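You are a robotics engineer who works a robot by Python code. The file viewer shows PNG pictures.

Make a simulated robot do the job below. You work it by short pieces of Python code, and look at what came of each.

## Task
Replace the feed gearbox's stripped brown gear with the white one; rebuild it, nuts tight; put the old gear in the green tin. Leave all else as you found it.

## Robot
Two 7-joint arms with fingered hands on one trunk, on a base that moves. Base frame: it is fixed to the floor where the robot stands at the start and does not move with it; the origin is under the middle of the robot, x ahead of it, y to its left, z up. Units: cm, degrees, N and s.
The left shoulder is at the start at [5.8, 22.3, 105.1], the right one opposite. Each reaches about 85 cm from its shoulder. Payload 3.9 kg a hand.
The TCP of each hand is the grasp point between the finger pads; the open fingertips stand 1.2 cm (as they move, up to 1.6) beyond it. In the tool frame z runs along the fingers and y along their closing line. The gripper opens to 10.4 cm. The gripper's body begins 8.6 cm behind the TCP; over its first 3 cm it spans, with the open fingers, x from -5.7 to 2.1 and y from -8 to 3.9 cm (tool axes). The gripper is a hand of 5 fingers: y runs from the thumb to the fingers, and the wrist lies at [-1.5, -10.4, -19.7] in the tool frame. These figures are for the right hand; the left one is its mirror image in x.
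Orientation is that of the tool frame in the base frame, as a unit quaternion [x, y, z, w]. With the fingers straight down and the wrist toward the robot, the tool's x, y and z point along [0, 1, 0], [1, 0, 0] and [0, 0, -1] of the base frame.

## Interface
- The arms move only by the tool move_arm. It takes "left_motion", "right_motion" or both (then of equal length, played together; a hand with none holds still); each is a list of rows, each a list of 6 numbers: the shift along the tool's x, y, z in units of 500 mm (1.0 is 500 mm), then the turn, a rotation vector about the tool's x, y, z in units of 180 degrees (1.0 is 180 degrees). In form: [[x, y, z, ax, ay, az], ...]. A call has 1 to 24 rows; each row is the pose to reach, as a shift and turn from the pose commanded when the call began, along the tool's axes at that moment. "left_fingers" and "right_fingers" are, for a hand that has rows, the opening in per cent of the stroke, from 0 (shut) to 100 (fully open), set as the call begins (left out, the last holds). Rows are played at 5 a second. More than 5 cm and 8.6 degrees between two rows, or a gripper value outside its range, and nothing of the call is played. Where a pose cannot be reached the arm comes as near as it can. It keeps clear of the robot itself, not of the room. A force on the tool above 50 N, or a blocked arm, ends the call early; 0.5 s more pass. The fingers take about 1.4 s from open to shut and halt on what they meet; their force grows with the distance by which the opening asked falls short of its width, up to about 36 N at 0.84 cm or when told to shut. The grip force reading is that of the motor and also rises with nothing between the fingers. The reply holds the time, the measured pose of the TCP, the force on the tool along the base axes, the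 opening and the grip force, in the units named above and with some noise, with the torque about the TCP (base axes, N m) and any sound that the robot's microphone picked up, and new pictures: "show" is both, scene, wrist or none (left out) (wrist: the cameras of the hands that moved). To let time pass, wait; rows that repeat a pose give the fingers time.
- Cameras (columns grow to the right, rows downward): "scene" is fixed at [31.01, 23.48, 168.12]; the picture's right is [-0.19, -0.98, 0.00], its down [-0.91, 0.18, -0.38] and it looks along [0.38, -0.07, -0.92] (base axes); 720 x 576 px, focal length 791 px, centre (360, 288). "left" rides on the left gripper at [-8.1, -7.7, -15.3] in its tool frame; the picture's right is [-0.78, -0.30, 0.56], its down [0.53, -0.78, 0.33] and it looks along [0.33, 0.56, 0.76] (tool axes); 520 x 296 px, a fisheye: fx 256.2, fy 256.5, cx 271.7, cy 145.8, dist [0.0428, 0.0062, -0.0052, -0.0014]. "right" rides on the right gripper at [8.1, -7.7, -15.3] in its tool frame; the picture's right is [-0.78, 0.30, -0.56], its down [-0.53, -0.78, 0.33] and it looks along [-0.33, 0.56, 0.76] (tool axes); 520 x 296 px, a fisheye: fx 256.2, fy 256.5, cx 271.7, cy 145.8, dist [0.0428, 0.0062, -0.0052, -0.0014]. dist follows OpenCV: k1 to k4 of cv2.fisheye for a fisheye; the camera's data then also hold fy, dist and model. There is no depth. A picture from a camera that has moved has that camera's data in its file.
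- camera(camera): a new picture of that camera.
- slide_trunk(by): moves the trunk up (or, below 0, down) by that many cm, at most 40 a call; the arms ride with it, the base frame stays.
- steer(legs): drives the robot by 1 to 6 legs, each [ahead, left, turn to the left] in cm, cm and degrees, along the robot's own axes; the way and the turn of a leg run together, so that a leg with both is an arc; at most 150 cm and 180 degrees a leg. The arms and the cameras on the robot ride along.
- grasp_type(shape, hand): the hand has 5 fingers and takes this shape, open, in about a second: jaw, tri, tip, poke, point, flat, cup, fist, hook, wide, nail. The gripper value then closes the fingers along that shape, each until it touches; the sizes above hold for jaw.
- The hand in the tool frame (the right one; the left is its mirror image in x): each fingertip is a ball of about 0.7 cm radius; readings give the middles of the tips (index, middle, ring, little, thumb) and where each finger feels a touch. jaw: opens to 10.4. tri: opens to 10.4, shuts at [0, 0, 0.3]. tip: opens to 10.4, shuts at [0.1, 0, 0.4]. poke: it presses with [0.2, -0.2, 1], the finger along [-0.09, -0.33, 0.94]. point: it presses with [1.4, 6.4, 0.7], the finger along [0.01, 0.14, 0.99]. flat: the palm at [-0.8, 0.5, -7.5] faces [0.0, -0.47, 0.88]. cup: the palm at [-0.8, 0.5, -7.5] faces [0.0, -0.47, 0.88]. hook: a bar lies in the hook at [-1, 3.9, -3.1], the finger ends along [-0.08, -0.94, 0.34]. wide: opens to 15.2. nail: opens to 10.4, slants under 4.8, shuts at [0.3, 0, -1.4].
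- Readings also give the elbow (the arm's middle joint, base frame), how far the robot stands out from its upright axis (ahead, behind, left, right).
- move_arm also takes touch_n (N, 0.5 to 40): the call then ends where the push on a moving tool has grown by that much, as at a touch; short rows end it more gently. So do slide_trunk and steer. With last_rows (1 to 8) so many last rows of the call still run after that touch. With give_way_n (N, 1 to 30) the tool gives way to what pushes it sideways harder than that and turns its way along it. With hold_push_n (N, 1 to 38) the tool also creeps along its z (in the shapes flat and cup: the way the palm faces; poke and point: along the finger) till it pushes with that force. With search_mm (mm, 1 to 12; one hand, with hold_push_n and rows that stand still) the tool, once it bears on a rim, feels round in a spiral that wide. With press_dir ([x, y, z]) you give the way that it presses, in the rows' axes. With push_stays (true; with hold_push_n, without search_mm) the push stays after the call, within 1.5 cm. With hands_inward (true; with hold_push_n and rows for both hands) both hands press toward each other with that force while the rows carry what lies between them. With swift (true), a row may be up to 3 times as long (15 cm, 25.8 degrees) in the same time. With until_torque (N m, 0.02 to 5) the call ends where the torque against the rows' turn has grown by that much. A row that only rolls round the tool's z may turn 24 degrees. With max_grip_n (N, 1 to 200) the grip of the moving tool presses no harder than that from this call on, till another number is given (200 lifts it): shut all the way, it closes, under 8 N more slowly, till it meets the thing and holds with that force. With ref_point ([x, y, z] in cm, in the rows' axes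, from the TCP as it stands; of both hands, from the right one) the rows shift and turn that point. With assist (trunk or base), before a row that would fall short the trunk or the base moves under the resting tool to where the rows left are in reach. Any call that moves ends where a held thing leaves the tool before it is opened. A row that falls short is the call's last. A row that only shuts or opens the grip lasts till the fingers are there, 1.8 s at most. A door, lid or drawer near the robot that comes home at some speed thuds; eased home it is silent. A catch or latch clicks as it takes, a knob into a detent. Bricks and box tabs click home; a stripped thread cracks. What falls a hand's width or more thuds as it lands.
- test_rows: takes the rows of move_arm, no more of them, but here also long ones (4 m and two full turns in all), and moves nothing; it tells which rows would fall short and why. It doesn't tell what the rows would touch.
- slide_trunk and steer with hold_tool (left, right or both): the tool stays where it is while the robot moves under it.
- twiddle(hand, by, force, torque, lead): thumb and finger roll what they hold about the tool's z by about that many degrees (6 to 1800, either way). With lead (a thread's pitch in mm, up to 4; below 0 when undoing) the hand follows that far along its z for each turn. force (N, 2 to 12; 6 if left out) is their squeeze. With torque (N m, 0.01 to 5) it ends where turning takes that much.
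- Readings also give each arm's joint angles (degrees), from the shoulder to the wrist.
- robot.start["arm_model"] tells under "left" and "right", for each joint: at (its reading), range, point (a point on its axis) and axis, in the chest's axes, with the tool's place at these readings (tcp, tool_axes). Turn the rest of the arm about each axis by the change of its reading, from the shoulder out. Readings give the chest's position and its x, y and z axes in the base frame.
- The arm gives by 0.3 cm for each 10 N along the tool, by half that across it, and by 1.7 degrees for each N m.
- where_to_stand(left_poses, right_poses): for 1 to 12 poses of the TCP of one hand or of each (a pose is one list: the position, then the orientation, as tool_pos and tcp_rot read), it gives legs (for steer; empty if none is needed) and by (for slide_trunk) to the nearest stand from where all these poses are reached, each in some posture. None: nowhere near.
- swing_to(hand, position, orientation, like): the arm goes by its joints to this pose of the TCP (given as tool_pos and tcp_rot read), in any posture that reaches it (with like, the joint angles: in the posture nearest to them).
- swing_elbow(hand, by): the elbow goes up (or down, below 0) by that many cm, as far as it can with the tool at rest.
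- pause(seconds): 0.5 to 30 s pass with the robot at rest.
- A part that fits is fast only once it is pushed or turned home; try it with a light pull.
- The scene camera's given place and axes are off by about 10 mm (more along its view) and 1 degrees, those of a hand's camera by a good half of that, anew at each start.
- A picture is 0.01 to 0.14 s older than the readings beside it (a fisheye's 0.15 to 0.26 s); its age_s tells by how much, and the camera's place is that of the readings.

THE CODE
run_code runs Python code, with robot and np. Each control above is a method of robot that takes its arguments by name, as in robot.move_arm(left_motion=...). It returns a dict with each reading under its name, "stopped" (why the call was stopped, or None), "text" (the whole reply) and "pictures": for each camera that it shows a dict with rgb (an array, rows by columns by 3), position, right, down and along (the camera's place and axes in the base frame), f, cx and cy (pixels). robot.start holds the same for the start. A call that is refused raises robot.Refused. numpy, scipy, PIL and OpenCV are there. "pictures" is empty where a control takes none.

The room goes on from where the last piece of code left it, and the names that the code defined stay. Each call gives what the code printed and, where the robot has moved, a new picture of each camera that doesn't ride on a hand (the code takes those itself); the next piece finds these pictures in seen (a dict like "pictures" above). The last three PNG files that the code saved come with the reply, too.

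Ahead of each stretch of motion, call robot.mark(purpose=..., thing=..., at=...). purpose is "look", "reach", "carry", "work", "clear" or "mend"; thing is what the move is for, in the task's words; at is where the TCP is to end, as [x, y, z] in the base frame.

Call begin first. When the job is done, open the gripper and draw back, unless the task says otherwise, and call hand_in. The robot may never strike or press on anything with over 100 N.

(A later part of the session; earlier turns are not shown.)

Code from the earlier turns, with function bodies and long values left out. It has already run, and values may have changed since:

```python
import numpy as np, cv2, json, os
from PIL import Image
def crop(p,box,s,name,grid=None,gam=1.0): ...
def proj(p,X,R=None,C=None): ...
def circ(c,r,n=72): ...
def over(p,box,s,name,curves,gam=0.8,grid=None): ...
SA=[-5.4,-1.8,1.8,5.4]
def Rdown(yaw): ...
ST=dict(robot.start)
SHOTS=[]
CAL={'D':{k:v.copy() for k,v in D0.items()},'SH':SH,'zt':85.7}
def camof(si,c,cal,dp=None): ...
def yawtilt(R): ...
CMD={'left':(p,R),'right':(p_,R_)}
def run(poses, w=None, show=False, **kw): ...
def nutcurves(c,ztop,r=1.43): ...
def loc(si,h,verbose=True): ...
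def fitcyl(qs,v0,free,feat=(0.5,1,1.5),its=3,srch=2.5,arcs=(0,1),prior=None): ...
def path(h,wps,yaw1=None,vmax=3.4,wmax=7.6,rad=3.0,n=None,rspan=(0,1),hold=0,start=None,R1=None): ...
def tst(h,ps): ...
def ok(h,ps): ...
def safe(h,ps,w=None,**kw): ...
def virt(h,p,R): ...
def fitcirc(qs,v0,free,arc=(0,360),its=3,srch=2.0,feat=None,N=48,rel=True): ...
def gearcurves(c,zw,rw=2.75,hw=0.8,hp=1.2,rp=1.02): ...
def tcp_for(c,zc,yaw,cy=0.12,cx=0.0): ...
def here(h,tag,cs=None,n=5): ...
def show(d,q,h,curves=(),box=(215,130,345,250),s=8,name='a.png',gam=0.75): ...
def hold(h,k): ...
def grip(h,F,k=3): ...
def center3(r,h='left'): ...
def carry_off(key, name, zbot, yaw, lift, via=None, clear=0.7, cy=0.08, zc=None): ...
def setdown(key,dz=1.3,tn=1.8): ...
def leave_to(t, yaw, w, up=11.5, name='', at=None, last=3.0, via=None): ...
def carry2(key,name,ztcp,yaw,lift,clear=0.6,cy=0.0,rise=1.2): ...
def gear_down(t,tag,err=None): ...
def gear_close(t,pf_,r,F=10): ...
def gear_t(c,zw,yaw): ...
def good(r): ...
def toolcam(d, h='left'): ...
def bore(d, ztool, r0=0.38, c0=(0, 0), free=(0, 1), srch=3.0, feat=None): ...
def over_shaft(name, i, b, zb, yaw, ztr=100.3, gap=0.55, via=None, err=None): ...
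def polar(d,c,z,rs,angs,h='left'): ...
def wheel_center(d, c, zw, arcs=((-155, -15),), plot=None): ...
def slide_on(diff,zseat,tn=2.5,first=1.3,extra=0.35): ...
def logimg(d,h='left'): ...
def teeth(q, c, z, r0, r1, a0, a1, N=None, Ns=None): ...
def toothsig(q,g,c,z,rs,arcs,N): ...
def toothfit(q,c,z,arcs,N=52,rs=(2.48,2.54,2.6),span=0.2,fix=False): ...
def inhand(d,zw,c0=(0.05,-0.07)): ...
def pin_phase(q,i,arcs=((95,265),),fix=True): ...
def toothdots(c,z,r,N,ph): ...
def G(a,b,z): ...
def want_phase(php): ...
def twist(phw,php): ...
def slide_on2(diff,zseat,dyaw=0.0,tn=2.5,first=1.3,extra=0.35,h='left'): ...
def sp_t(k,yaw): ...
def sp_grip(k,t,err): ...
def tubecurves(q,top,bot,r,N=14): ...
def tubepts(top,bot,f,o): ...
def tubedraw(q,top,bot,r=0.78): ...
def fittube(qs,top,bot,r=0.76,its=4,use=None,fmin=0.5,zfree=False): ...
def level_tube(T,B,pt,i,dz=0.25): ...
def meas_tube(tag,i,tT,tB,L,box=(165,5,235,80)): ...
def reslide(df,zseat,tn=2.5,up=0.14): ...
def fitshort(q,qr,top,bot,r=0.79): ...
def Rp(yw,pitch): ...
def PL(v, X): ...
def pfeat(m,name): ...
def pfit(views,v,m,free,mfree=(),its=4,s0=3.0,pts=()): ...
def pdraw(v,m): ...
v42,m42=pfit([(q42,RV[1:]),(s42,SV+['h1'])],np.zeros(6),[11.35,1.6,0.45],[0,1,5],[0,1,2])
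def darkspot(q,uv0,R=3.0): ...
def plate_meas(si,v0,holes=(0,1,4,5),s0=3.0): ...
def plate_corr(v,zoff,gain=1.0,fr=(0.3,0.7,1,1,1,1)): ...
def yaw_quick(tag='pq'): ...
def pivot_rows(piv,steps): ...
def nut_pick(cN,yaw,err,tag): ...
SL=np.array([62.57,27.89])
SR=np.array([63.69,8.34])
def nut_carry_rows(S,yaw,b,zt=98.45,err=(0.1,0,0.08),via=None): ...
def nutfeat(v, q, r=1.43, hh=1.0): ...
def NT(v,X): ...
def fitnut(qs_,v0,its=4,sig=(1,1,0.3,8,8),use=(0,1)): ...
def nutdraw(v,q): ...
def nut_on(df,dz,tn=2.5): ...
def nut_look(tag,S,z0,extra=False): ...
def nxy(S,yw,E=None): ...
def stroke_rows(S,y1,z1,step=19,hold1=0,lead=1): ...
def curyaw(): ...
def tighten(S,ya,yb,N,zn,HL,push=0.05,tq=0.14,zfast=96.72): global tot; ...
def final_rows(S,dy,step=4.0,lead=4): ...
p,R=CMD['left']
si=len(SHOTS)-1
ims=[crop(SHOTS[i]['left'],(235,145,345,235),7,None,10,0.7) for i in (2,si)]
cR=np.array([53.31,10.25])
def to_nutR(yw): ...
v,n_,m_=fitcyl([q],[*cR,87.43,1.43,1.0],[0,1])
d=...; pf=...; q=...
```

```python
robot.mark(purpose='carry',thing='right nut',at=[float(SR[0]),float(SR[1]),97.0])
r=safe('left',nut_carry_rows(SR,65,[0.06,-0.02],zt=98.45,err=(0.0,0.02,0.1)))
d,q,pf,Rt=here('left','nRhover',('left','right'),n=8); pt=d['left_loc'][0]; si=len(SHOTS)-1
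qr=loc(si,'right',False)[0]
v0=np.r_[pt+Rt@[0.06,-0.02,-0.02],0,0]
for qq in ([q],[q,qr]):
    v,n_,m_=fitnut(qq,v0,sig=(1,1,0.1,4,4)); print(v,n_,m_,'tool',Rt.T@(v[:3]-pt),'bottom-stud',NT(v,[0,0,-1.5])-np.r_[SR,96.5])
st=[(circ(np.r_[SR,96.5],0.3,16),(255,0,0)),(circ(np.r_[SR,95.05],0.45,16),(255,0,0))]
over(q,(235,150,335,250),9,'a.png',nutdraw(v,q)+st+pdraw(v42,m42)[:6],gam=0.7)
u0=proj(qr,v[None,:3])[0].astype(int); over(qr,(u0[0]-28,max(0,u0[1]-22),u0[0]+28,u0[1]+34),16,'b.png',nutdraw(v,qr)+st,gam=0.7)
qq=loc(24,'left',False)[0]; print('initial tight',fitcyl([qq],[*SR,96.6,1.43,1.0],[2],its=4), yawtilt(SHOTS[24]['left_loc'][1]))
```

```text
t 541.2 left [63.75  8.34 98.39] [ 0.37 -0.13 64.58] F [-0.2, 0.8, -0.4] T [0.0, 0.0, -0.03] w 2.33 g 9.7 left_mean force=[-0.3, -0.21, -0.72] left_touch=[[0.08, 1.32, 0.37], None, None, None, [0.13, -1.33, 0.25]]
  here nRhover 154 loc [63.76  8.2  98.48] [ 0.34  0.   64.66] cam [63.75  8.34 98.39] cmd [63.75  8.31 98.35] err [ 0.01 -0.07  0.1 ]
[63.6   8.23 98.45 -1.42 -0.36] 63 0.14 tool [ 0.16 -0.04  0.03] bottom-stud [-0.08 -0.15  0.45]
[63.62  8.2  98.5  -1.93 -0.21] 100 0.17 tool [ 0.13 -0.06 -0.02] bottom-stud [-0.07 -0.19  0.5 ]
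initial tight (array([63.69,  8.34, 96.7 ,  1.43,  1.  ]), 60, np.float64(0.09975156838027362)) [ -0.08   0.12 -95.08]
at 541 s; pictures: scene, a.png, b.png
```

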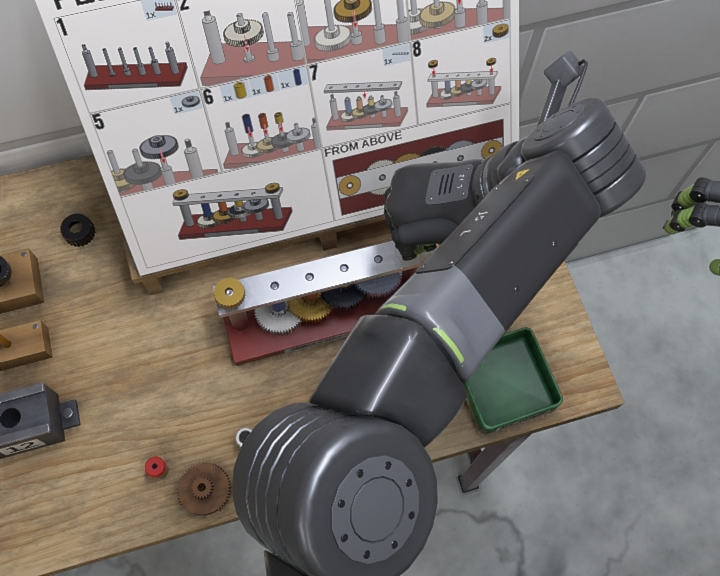

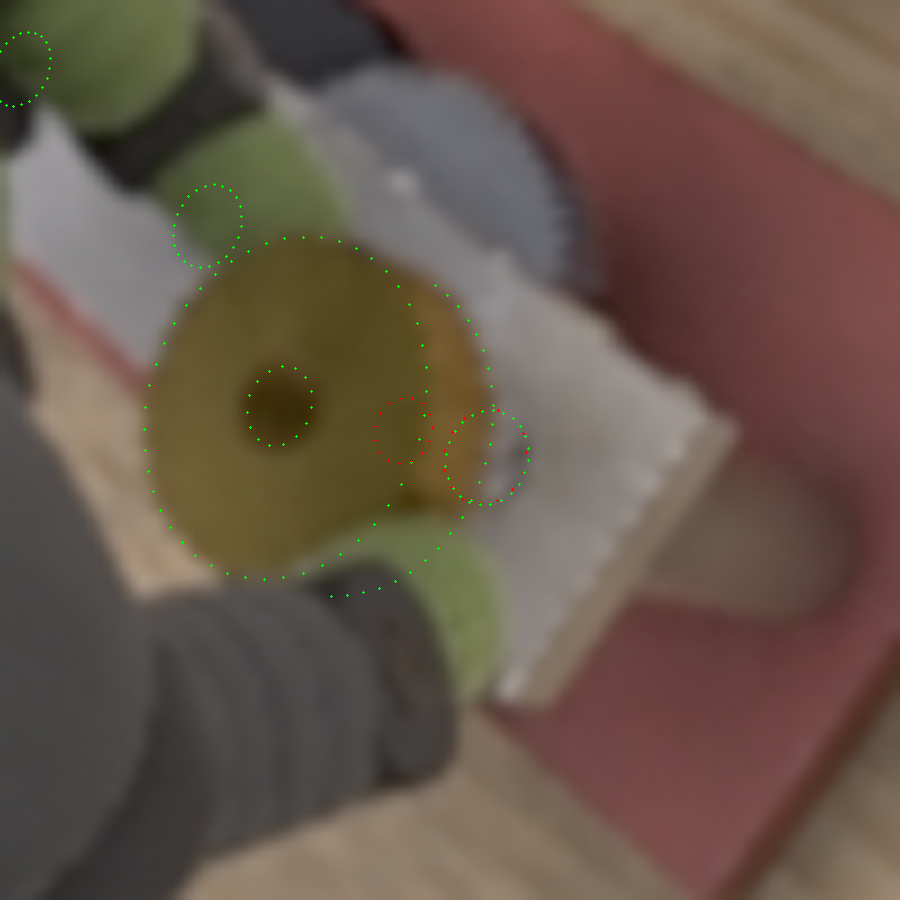

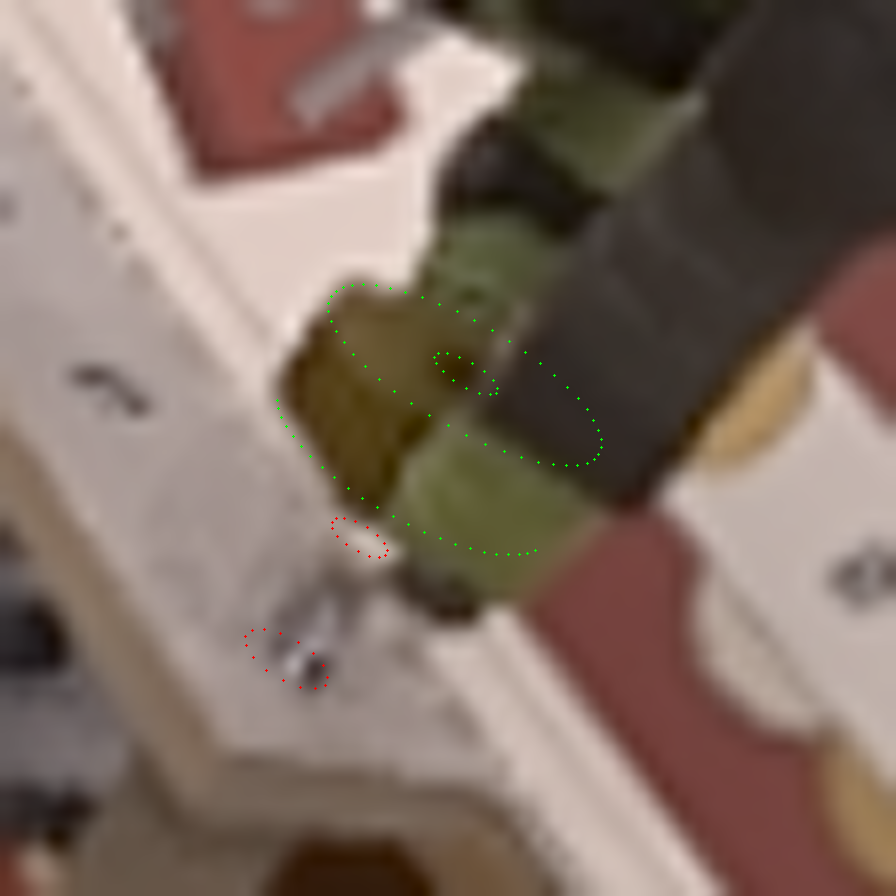

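```python
robot.mark(purpose='work',thing='right nut',at=[float(SR[0]),float(SR[1]),96.9])
p,R=CMD['left']; p1=p+[0.07,0.11,0]
r=run({'left':[(p1-[0,0,z],R) for z in [0.03,0.1]+list(np.arange(0.22,2.0,0.15))]},touch_n=2.5)
d,q,pt,Rt,v=nut_look('nRon',SR,None)
```

```text
t 543.4 left [63.96  8.61 97.69] [ 0.21 -0.09 64.61] F [0.0, -0.6, 0.3] T [0.0, 0.04, 0.0] w 2.51 g 9.7 left_touch=[[0.16, 1.39, 0.37], None, None, None, [0.18, -1.37, 0.16]]
    ["stopped in row 8 (left hand): the force on the tool changed by as much as was asked; the commanded pose now lies on the row's line, as far along as the tool got"]
  here nRon 155 loc [63.85  8.51 97.74] [ 0.27  0.03 64.66] cam [63.96  8.61 97.69] cmd [63.81  8.42 97.65] err [0.07 0.12 0.08]
  nut [63.64  8.62 97.74 -3.29 -1.21] 60 0.15 tool [0.24 0.01 0.01] bottom-stud [-0.02  0.2  -0.26]
  top if centred 97.985 45 0.41
at 543 s; pictures: scene, a.png, b.png
```

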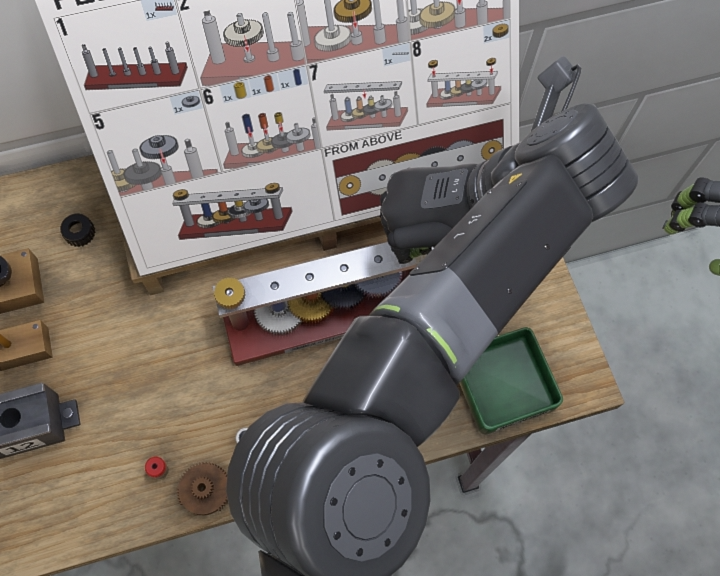

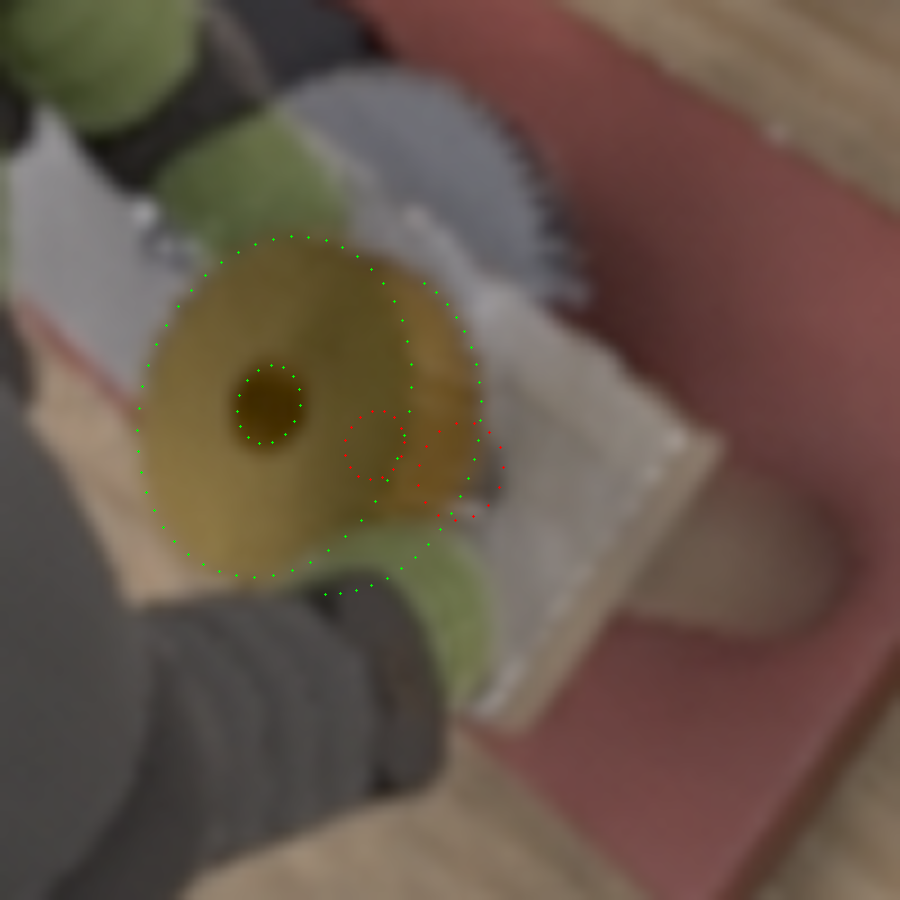

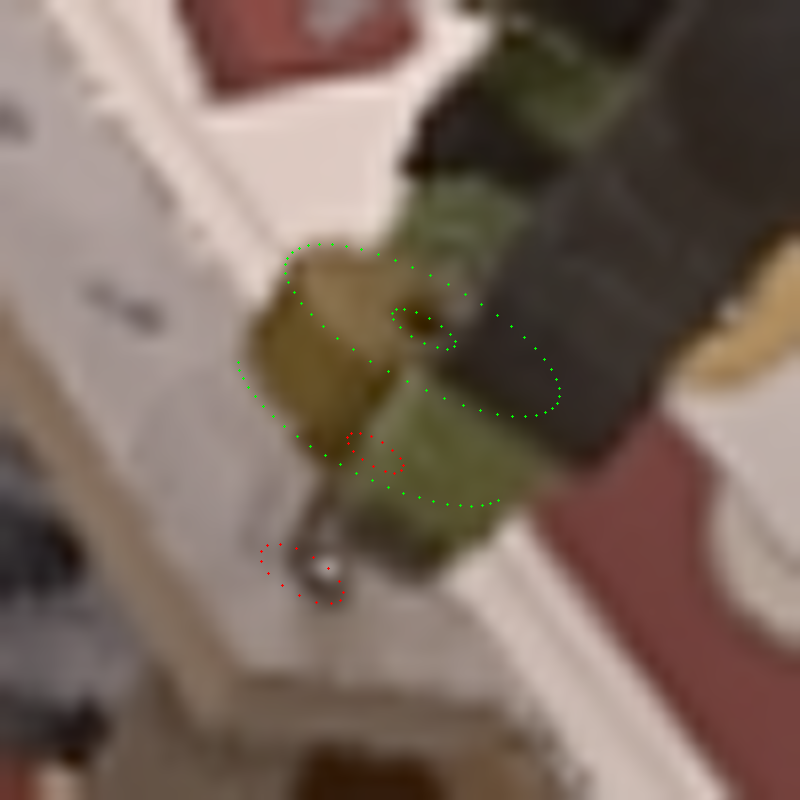

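```python
robot.mark(purpose='mend',thing='right nut',at=[float(SR[0]),float(SR[1]),96.9])
p,R=CMD['left']; p1=p+[0.0,-0.13,0.17]
r=run({'left':[(p+[0,-0.03,0.15],R),(p1,R),(p1,R),(p1,R)]})
d,q,pt,Rt,v=nut_look('nRon2',SR,None)
v,n_,m_=fitnut([q],np.r_[pt+Rt@[0.15,-0.02,-0.02],0,0],sig=(1,1,0.05,3,3)); print(v,'tool',Rt.T@(v[:3]-pt),'bottom-stud',NT(v,[0,0,-1.5])-np.r_[SR,96.3])
```

```text
t 544.3 left [63.78  8.4  97.9 ] [ 0.23 -0.16 64.69] F [0.3, 0.0, -0.5] T [0.01, 0.03, 0.0] w 2.51 g 10.3 left_mean force=[-0.21, -0.15, -0.6] left_touch=[[0.15, 1.43, 0.41], None, None, None, [0.24, -1.44, 0.29]]
  here nRon2 156 loc [63.81  8.37 97.87] [ 0.3   0.   64.66] cam [63.78  8.4  97.9 ] cmd [63.81  8.29 97.82] err [-0.02  0.09  0.07]
  nut [63.57  8.4  97.89 -0.63 -2.39] 62 0.1 tool [ 0.22 -0.07 -0.01] bottom-stud [-0.05  0.04 -0.11]
  top if centred 97.995 52 0.46
[63.57  8.39 97.89 -0.42 -2.97] tool [ 0.23 -0.08 -0.01] bottom-stud [-0.05  0.04  0.09]
at 544 s; pictures: scene, a.png, b.png
```

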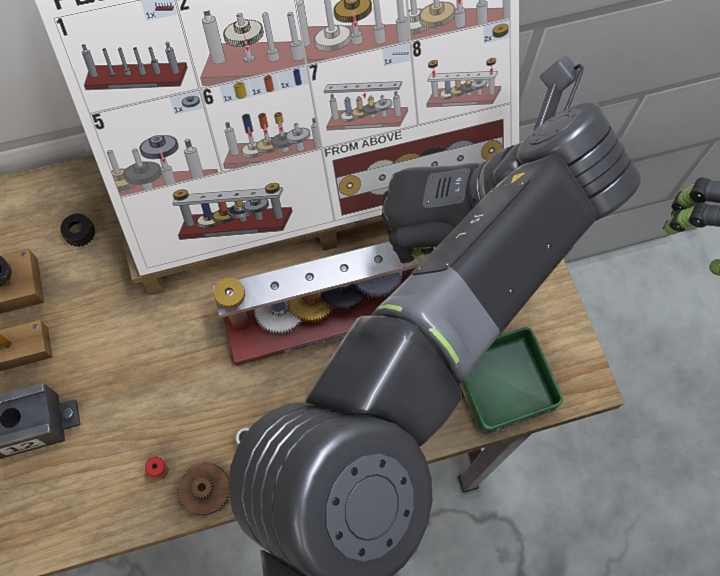

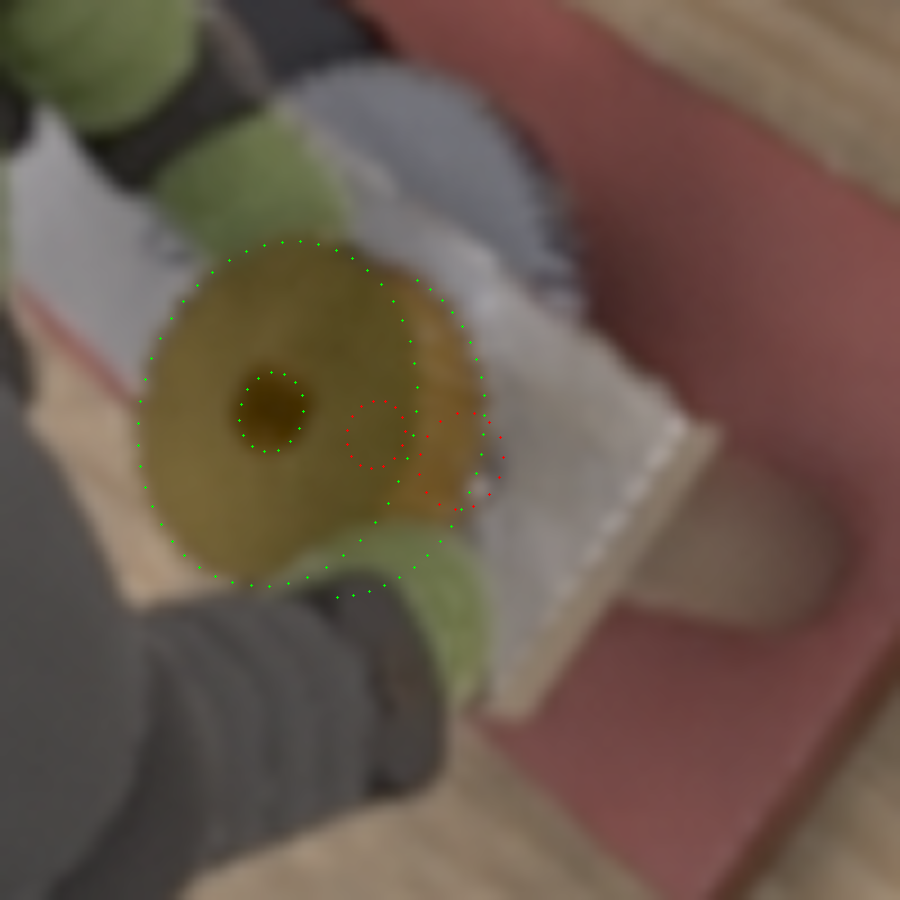

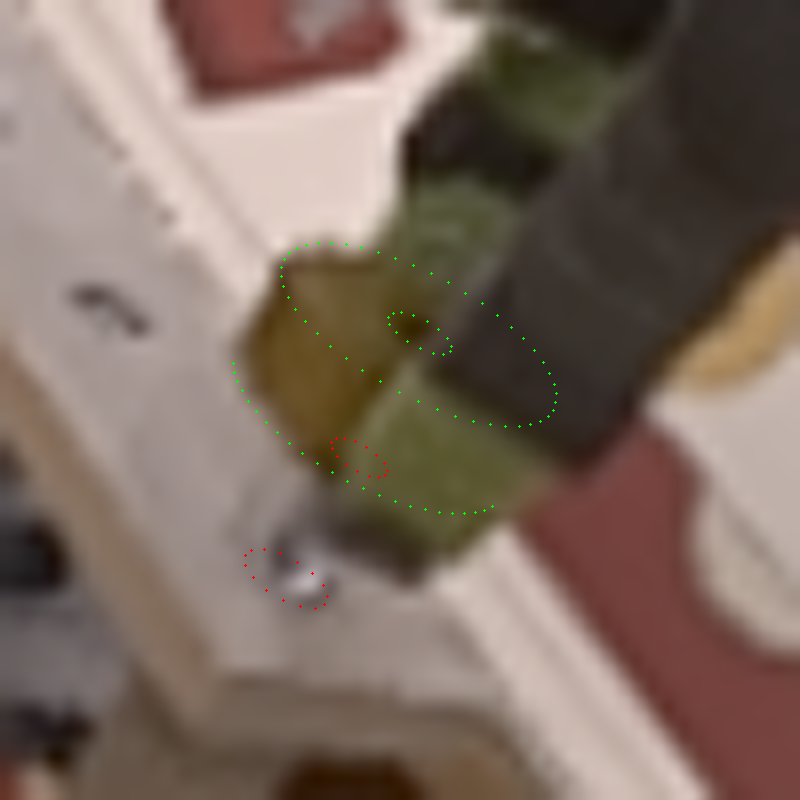

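```python
robot.mark(purpose='work',thing='right nut',at=[float(SR[0]),float(SR[1]),96.9])
p,R=CMD['left']; p1=p+[0.04,-0.04,0]
r=run({'left':[(p1-[0,0,z],R) for z in [0.05]+list(np.arange(0.16,1.35,0.13))]},touch_n=3.0)
d,q,pt,Rt,v=nut_look('nRon3',SR,None)
```

```text
t 546.5 left [63.88  8.33 97.14] [ 0.27 -0.11 64.55] F [2.3, -1.2, -2.0] T [0.0, -0.02, 0.0] w 2.51 g 10.1 left_touch=[[0.05, 1.36, 0.43], None, None, None, [0.09, -1.56, 0.24]]
    ["stopped in row 8 (left hand): the force on the tool changed by as much as was asked; the commanded pose now lies on the row's line, as far along as the tool got"]
  here nRon3 157 loc [63.87  8.3  97.11] [ 0.32  0.01 64.63] cam [63.88  8.33 97.14] cmd [63.83  8.27 97.07] err [0.05 0.04 0.05]
  nut [63.75  8.39 97.01 -2.34  4.36] 52 0.13 tool [0.15 0.02 0.1 ] bottom-stud [-0.06 -0.01 -0.98]
  top if centred 97.030 51 0.08
at 546 s; pictures: scene, a.png, b.png
```

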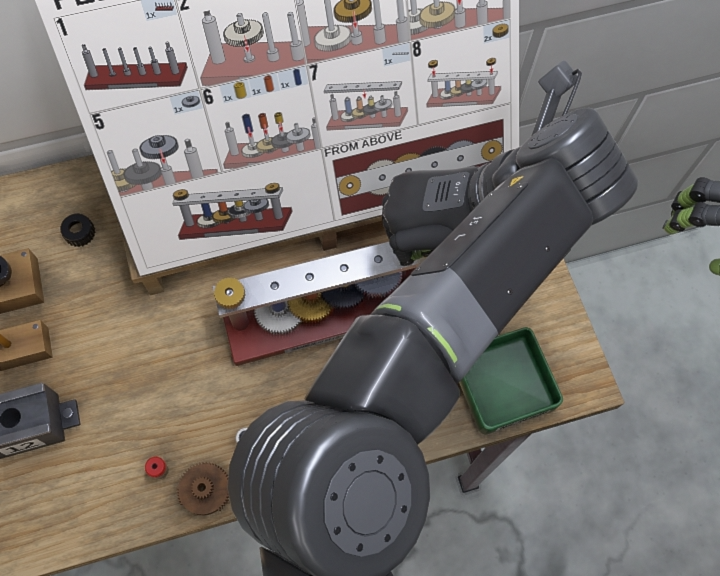

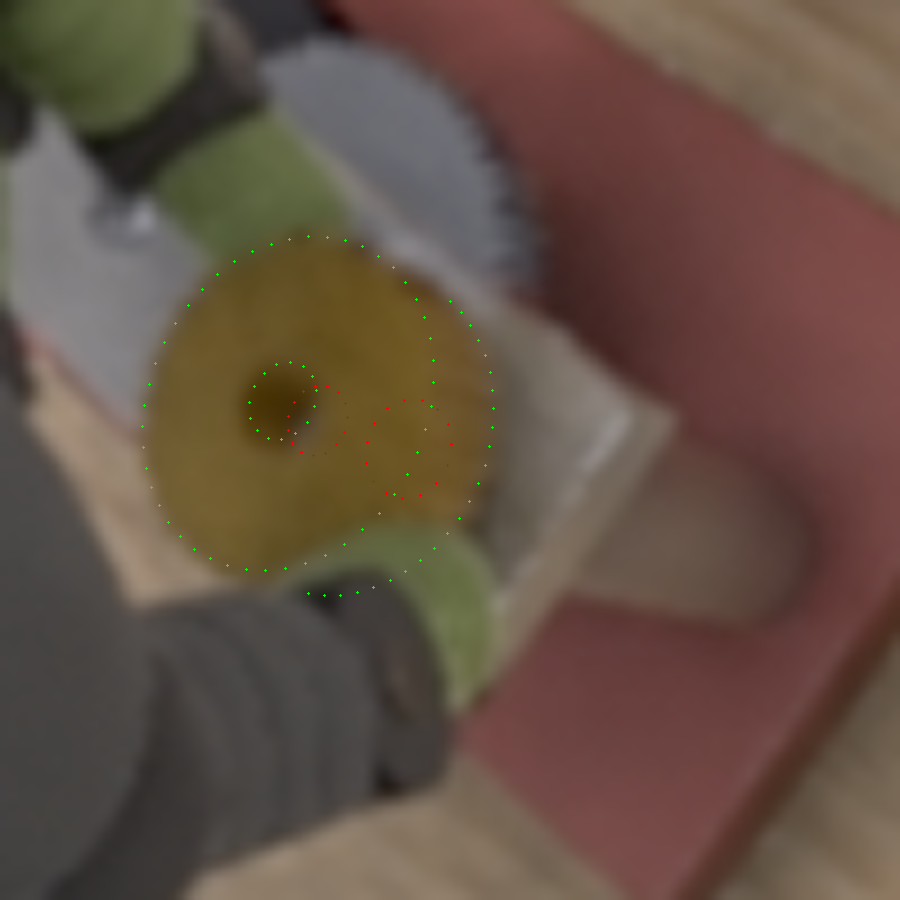

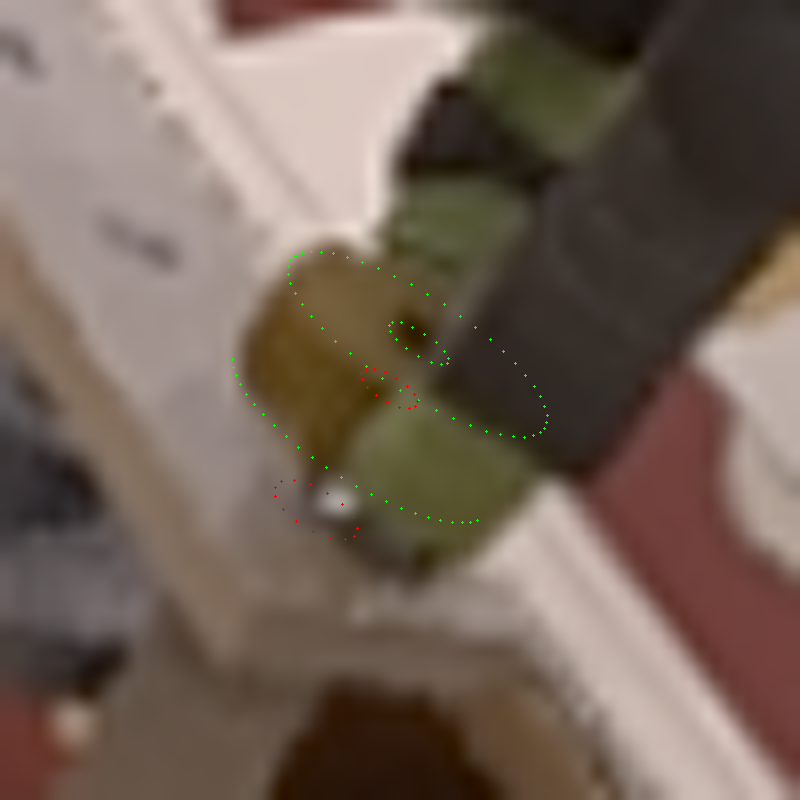

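```python
ERRY={'y':[-95,0,65],'ex':[0.10,0.11,0.02],'ey':[-0.03,0.03,0.04]}; CT=np.array([0.13,0.02,0])
y0=curyaw(); tot=0; HR=[]
r=run({'left':stroke_rows(SR,-95,96.86,step=15,lead=0,hold1=2)},until_torque=0.15); tot+=y0-curyaw()
d,q,pf,Rt=here('left','nRs1',('left',),n=4); pt=d['left_loc'][0]; print('stud in tool',Rt.T@(np.r_[SR,97]-pt),fitcyl([q],[*SR,97,1.43,1.0],[2],its=4)[0][2])
if not r['stopped']:
    CT=np.array([0.0,0.03,0])
    r=run({'left':stroke_rows(SR,65,96.87,step=21,hold1=2,lead=2)},{'left':3.7})
    d,q,pt,Rt,v=nut_look('nRb1',SR,97.0); print('stud in tool',Rt.T@(np.r_[SR,97]-pt))
    z_=fitcyl([q],[*SR,97,1.43,1.0],[2],its=4)[0][2]; HR.append((round(tot),round(float(z_),3))); print(HR)
```

```text
t 549.7 left [63.5   8.31 96.96] [ -0.11  -0.24 -95.13] F [-2.2, -0.6, 2.1] T [0.02, 0.0, -0.01] w 2.55 g 9.8 left_mean force=[-2.07, -0.56, 1.59] left_touch=[[0.09, 1.37, 0.43], None, None, None, [0.23, -1.4, 0.24]]
  here nRs1 158 loc [63.57  8.3  97.  ] [ -0.21  -0.32 -95.06] cam [63.5   8.31 96.96] cmd [63.46  8.4  96.86] err [ 0.08 -0.1   0.13]
stud in tool [ 0.12 -0.05 -0.  ] 97.10582721329506
t 552.7 left [63.68  8.4  96.85] [-0.12 -0.09 65.03] F [0.4, -0.2, 0.2] T [0.0, -0.03, 0.03] w 3.61 g 0.0 left_mean force=[-0.16, 0.23, -0.06]
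  here nRb1 159 loc [63.71  8.38 97.03] [-0.09 -0.03 65.12] cam [63.68  8.4  96.85] cmd [63.66  8.27 96.87] err [0.04 0.11 0.1 ]
  nut [63.68  8.35 96.93  1.7  -0.51] 66 0.09 tool [ 0.01 -0.04  0.1 ] bottom-stud [ 0.    0.05 -1.07]
  top if centred 96.963 60 0.09
stud in tool [ 0.   -0.04  0.03]
[(160, 96.963)]
at 553 s; pictures: scene, a.png, b.png
```

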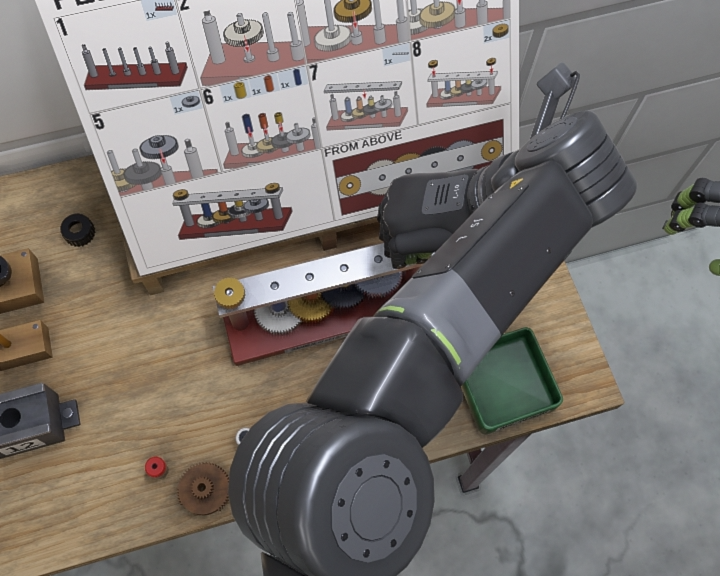

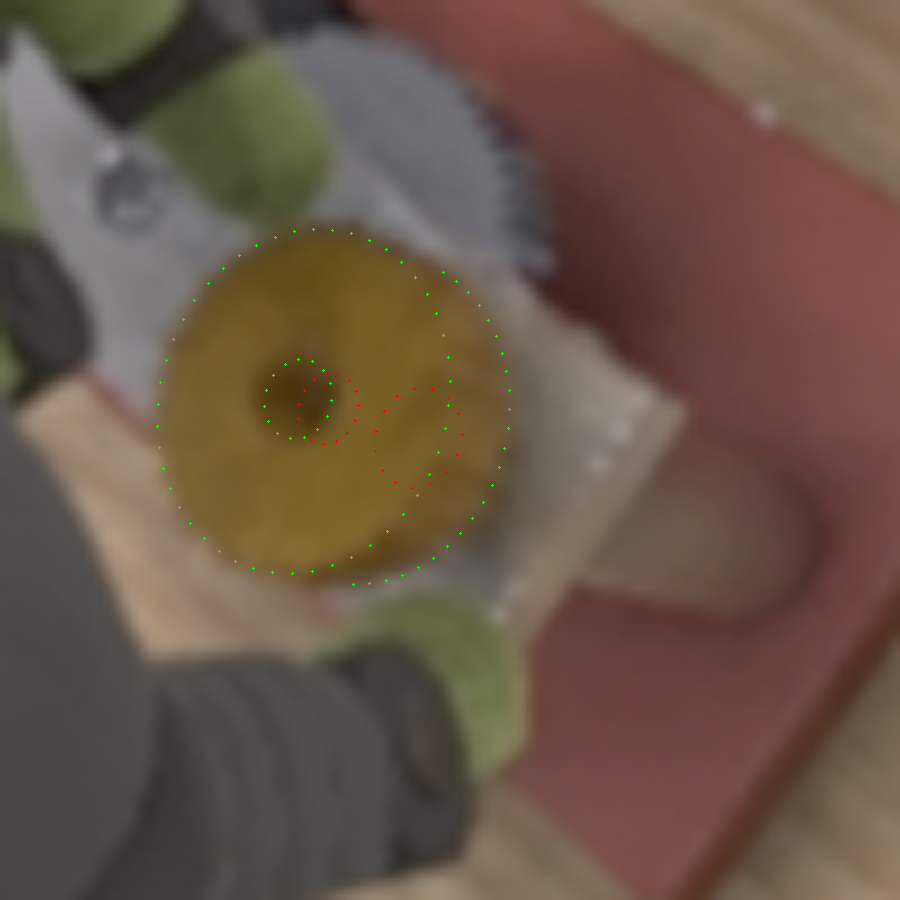

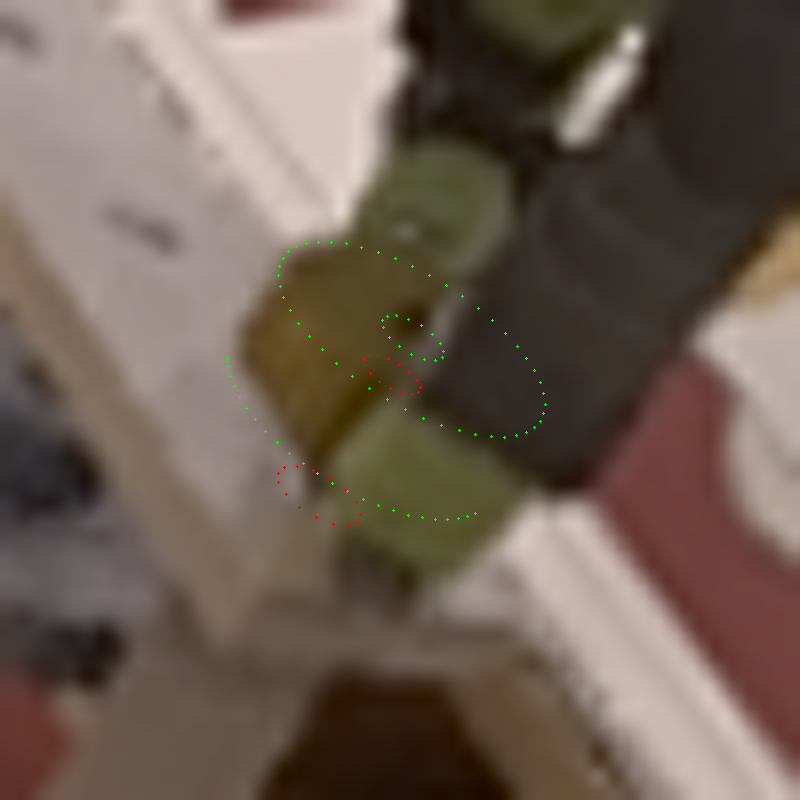

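```python
SR0=SR.copy(); SR=np.array([63.715,8.30])
z0=fitcyl([q],[*SR,97,1.43,1.0],[2],its=4)[0][2]; HR=[(160,round(float(z0),3))]
print('initial tight with new SR',fitcyl([camof(24,'left',CAL)],[*SR,96.6,1.43,1.0],[2],its=4)[0][2])
ERRY={'y':[-95,0,65],'ex':[0.10,0.11,0.04],'ey':[-0.08,0.03,0.09]}
st_,zn,r=tighten(SR,65,-95,2,z0,HR,push=0.12,zfast=96.66); print(st_,zn,HR)
```

```text
initial tight with new SR 96.62520266554081
t 555.7 left [63.72  8.28 96.85] [ -0.36  -0.08 -95.35] F [0.1, -0.7, 2.3] T [-0.01, 0.03, 0.01] w 2.3 g 9.6 left_touch=[[-0.02, 1.42, 0.37], None, None, None, [0.02, -1.36, 0.36]]
t 558.5 left [63.65  8.29 96.77] [-0.13  0.11 65.06] F [0.1, -0.4, 0.1] T [0.03, 0.01, 0.01] w 3.71 g 0.1
   nut top 96.985 (60, 0.14) tool [63.71  8.17 96.87]
t 561.5 left [63.82  8.24 96.7 ] [ -0.06  -0.27 -95.11] F [-1.5, -0.3, -0.2] T [-0.01, 0.02, 0.0] w 2.29 g 9.8 left_touch=[[-0.11, 1.38, 0.44], None, None, None, [-0.04, -1.41, 0.26]]
t 564.5 left [63.79  8.28 96.84] [-0.03  0.   64.94] F [-0.8, -0.5, 0.9] T [-0.04, 0.01, 0.04] w 3.81 g 0.1
   nut top 96.930 (60, 0.11) tool [63.71  8.19 96.87]
more 96.93492788146763 [(160, 97.029), (320, 96.985), (480, 96.93)]
at 564 s; pictures: scene
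```

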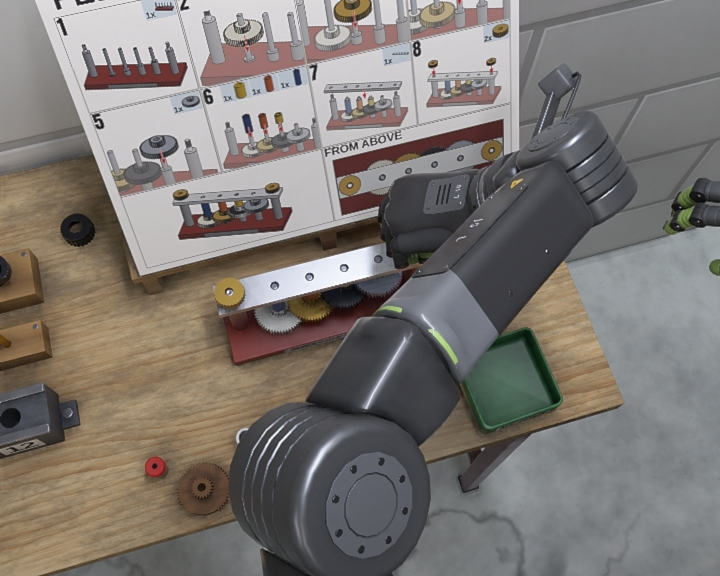

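```python
ERRY['ey']=[-0.08,0.02,0.02]
st_,zn,r=tighten(SR,65,-95,5,zn,HR,push=0.02,zfast=96.64,tq=0.16); print(st_,zn,HR,tot)
```

```text
t 567.4 left [63.58  8.39 96.62] [ -0.09  -0.14 -95.3 ] F [-2.2, 0.1, -0.1] T [0.01, 0.02, 0.05] w 2.48 g 10.1 left_touch=[[-0.07, 1.44, 0.37], None, None, None, [-0.11, -1.31, 0.28]]
t 570.4 left [63.74  8.33 96.88] [ 0.07  0.14 65.04] F [0.1, 0.2, -0.1] T [-0.02, 0.02, 0.0] w 3.71 g 0.2
   nut top 96.879 (60, 0.09) tool [63.74  8.31 96.88]
t 573.5 left [63.72  8.32 96.78] [ -0.11  -0.14 -94.86] F [0.0, -0.1, 0.9] T [0.01, 0.02, 0.04] w 2.34 g 10.2 left_touch=[[0.01, 1.49, 0.47], None, None, None, [-0.05, -1.38, 0.29]]
t 576.4 left [63.77  8.45 96.89] [ 0.34  0.06 64.9 ] F [-0.4, -0.4, 0.6] T [-0.02, -0.01, 0.0] w 3.65 g 0.0
   nut top 96.826 (60, 0.15) tool [63.67  8.37 96.84]
t 579.4 left [63.84  8.41 96.71] [  0.3   -0.27 -95.  ] F [0.2, -0.3, 1.2] T [-0.03, -0.01, 0.01] w 2.19 g 10.4 left_touch=[[-0.02, 1.41, 0.38], None, None, None, [-0.13, -1.42, 0.31]]
t 582.3 left [63.68  8.26 96.73] [ 0.37  0.12 64.97] F [-0.8, -1.3, 0.2] T [0.02, 0.0, 0.03] w 3.68 g 0.0
   nut top 96.771 (60, 0.12) tool [63.73  8.33 96.63]
t 585.3 left [63.84  8.19 96.51] [ -0.29  -0.43 -95.21] F [1.0, -3.2, 0.3] T [-0.03, -0.04, 0.03] w 2.3 g 10.4 left_touch=[[-0.02, 1.41, 0.38], None, None, None, [0.02, -1.39, 0.15]]
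t 588.0 left [63.66  8.43 96.65] [ 0.14 -0.08 64.97] F [-0.2, -0.2, -0.4] T [-0.02, -0.01, 0.02] w 3.75 g 0.0
   nut top 96.721 (60, 0.12) tool [63.74  8.34 96.67]
t 591.1 left [63.81  8.24 96.52] [ -0.06  -0.22 -95.01] F [0.5, -0.8, -1.0] T [0.0, 0.01, 0.04] w 2.24 g 4.7 left_touch=[[-0.02, 1.44, 0.45], None, None, None, [-0.03, -1.41, 0.37]]
t 594.0 left [63.76  8.41 96.61] [ 0.06  0.04 64.74] F [0.4, -0.4, 0.4] T [0.01, 0.01, -0.02] w 3.69 g 0.0
   nut top 96.682 (60, 0.20) tool [63.75  8.41 96.7 ]
more 96.68290444813923 [(160, 97.029), (320, 96.985), (480, 96.93), (640, 96.879), (800, 96.826), (960, 96.771), (1120, 96.721), (1280, 96.682)] 1279.9890489777822
at 594 s; pictures: scene
```

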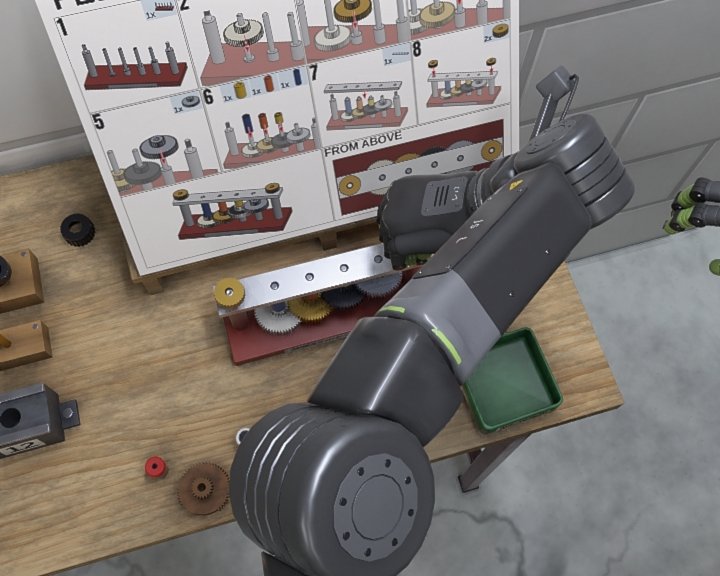

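```python
y0=curyaw(); p=CMD['left'][0]
r=run({'left':stroke_rows(SR,-95,96.44,step=16,lead=2)},{'left':0},max_grip_n=10,until_torque=0.16); tot+=y0-curyaw()
if not r['stopped']:
    r=run({'left':stroke_rows(SR,65,96.46,step=21,hold1=2,lead=2)},{'left':3.7})
d,q,pf,Rt=here('left','nRb9',('left',),n=6); pt=d['left_loc'][0]
print(tot,'stud in tool',Rt.T@(np.r_[SR,96.62]-pt),fitcyl([q],[*SR,96.62,1.43,1.0],[2],its=4)[0][2])
show(d,q,'left',nutcurves(SR,96.63),box=(200,120,350,260),s=7,name='c.png',gam=0.7)
```

```text
t 597.5 left [63.76  8.35 96.45] [ -0.07   0.   -95.1 ] F [-0.8, -2.0, -0.4] T [-0.03, -0.01, 0.02] w 2.24 g 10.7 left_touch=[[-0.1, 1.3, 0.43], None, None, None, [-0.06, -1.39, 0.36]]
t 600.4 left [63.73  8.41 96.56] [-0.03  0.04 64.91] F [0.6, -0.1, -0.4] T [0.0, 0.01, 0.0] w 3.91 g 0.1 left_mean force=[-0.4, 0.39, -0.06]
  here nRb9 167 loc [63.69  8.36 96.56] [-0.09  0.15 65.  ] cam [63.73  8.41 96.56] cmd [63.66  8.25 96.46] err [0.04 0.12 0.1 ]
1439.9890489777822 stud in tool [-0.05 -0.04 -0.06] 96.62109355644566
at 600 s; pictures: scene, c.png
```

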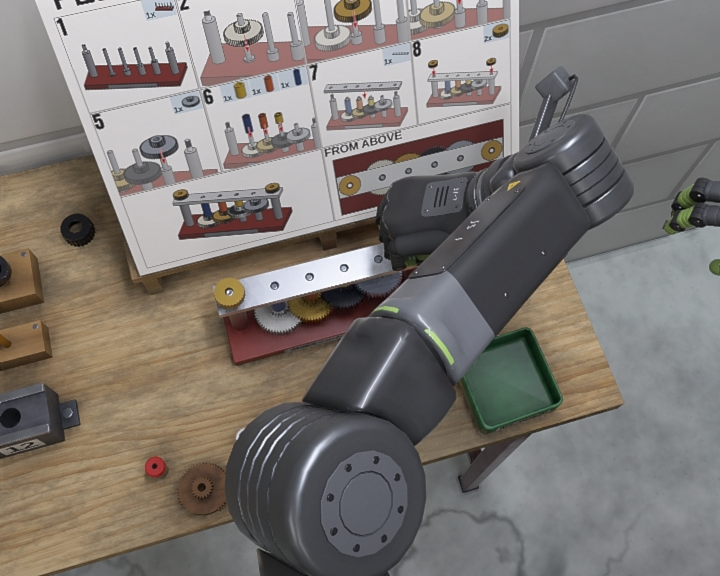

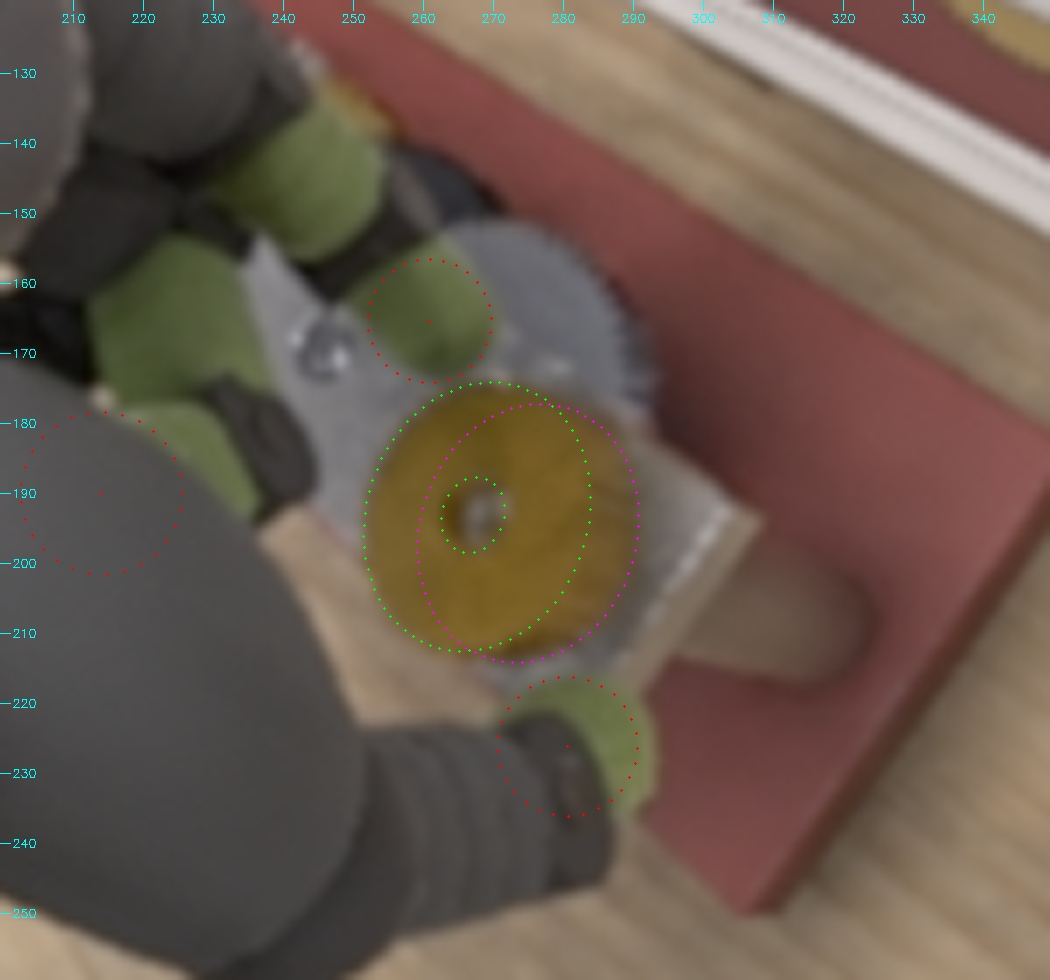

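```python
p0,R0=CMD['left']; y0=curyaw(); e0=p0[:2]-nxy(SR,y0)
st=np.r_[0.02,0.02,0.02,4,8,11,12,12,11,10,9,8,7.5,7,6.5,6.5,6.5,6.5,6.5,6,6,6,5,3]; ys=y0-np.cumsum(st)*160/st.sum()
ps=[(np.r_[nxy(SR,y)+e0*max(0,1-(y0-y)/60),p0[2]-0.03*(y0-y)/160],Rdown(y)) for y in ys]
r=run({'left':ps},{'left':0},max_grip_n=18,until_torque=0.18); tot+=y0-curyaw()
d,q,pf,Rt=here('left','nRt',('left',),n=6); pt=d['left_loc'][0]
print(tot,curyaw(),'nut in tool',Rt.T@(np.r_[SR,96.6]-pt),r['left_fingertips'][0],r['left_fingertips'][4],[l for l in r['text'].split('\n') if 'sound' in l or 'heard' in l])
show(d,q,'left',nutcurves(SR,96.59),box=(200,120,350,260),s=7,name='c.png',gam=0.7)
```

```text
t 606.2 left [63.83  8.31 96.52] [ -0.07   0.05 -68.88] F [-1.2, 0.9, -0.6] T [-0.04, -0.02, 0.14] w 2.42 g 18.4 left_touch=[[0.0, 1.53, 0.23], None, None, None, [-0.11, -1.41, 0.22]]
    ['stopped in row 20 (left hand): the torque grew by the amount asked; the commanded pose is now the measured one']
  here nRt 168 loc [63.82  8.36 96.5 ] [ -0.04   0.   -68.93] cam [63.83  8.31 96.52] cmd [63.67  8.37 96.46] err [ 0.16 -0.03  0.04]
1573.988441792851 -68.99939281506894 nut in tool [-0.12  0.01 -0.1 ] [-0.05, 1.81, 0.33] [-0.16, -1.74, 0.2] []
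at 606 s; pictures: scene, c.png
```

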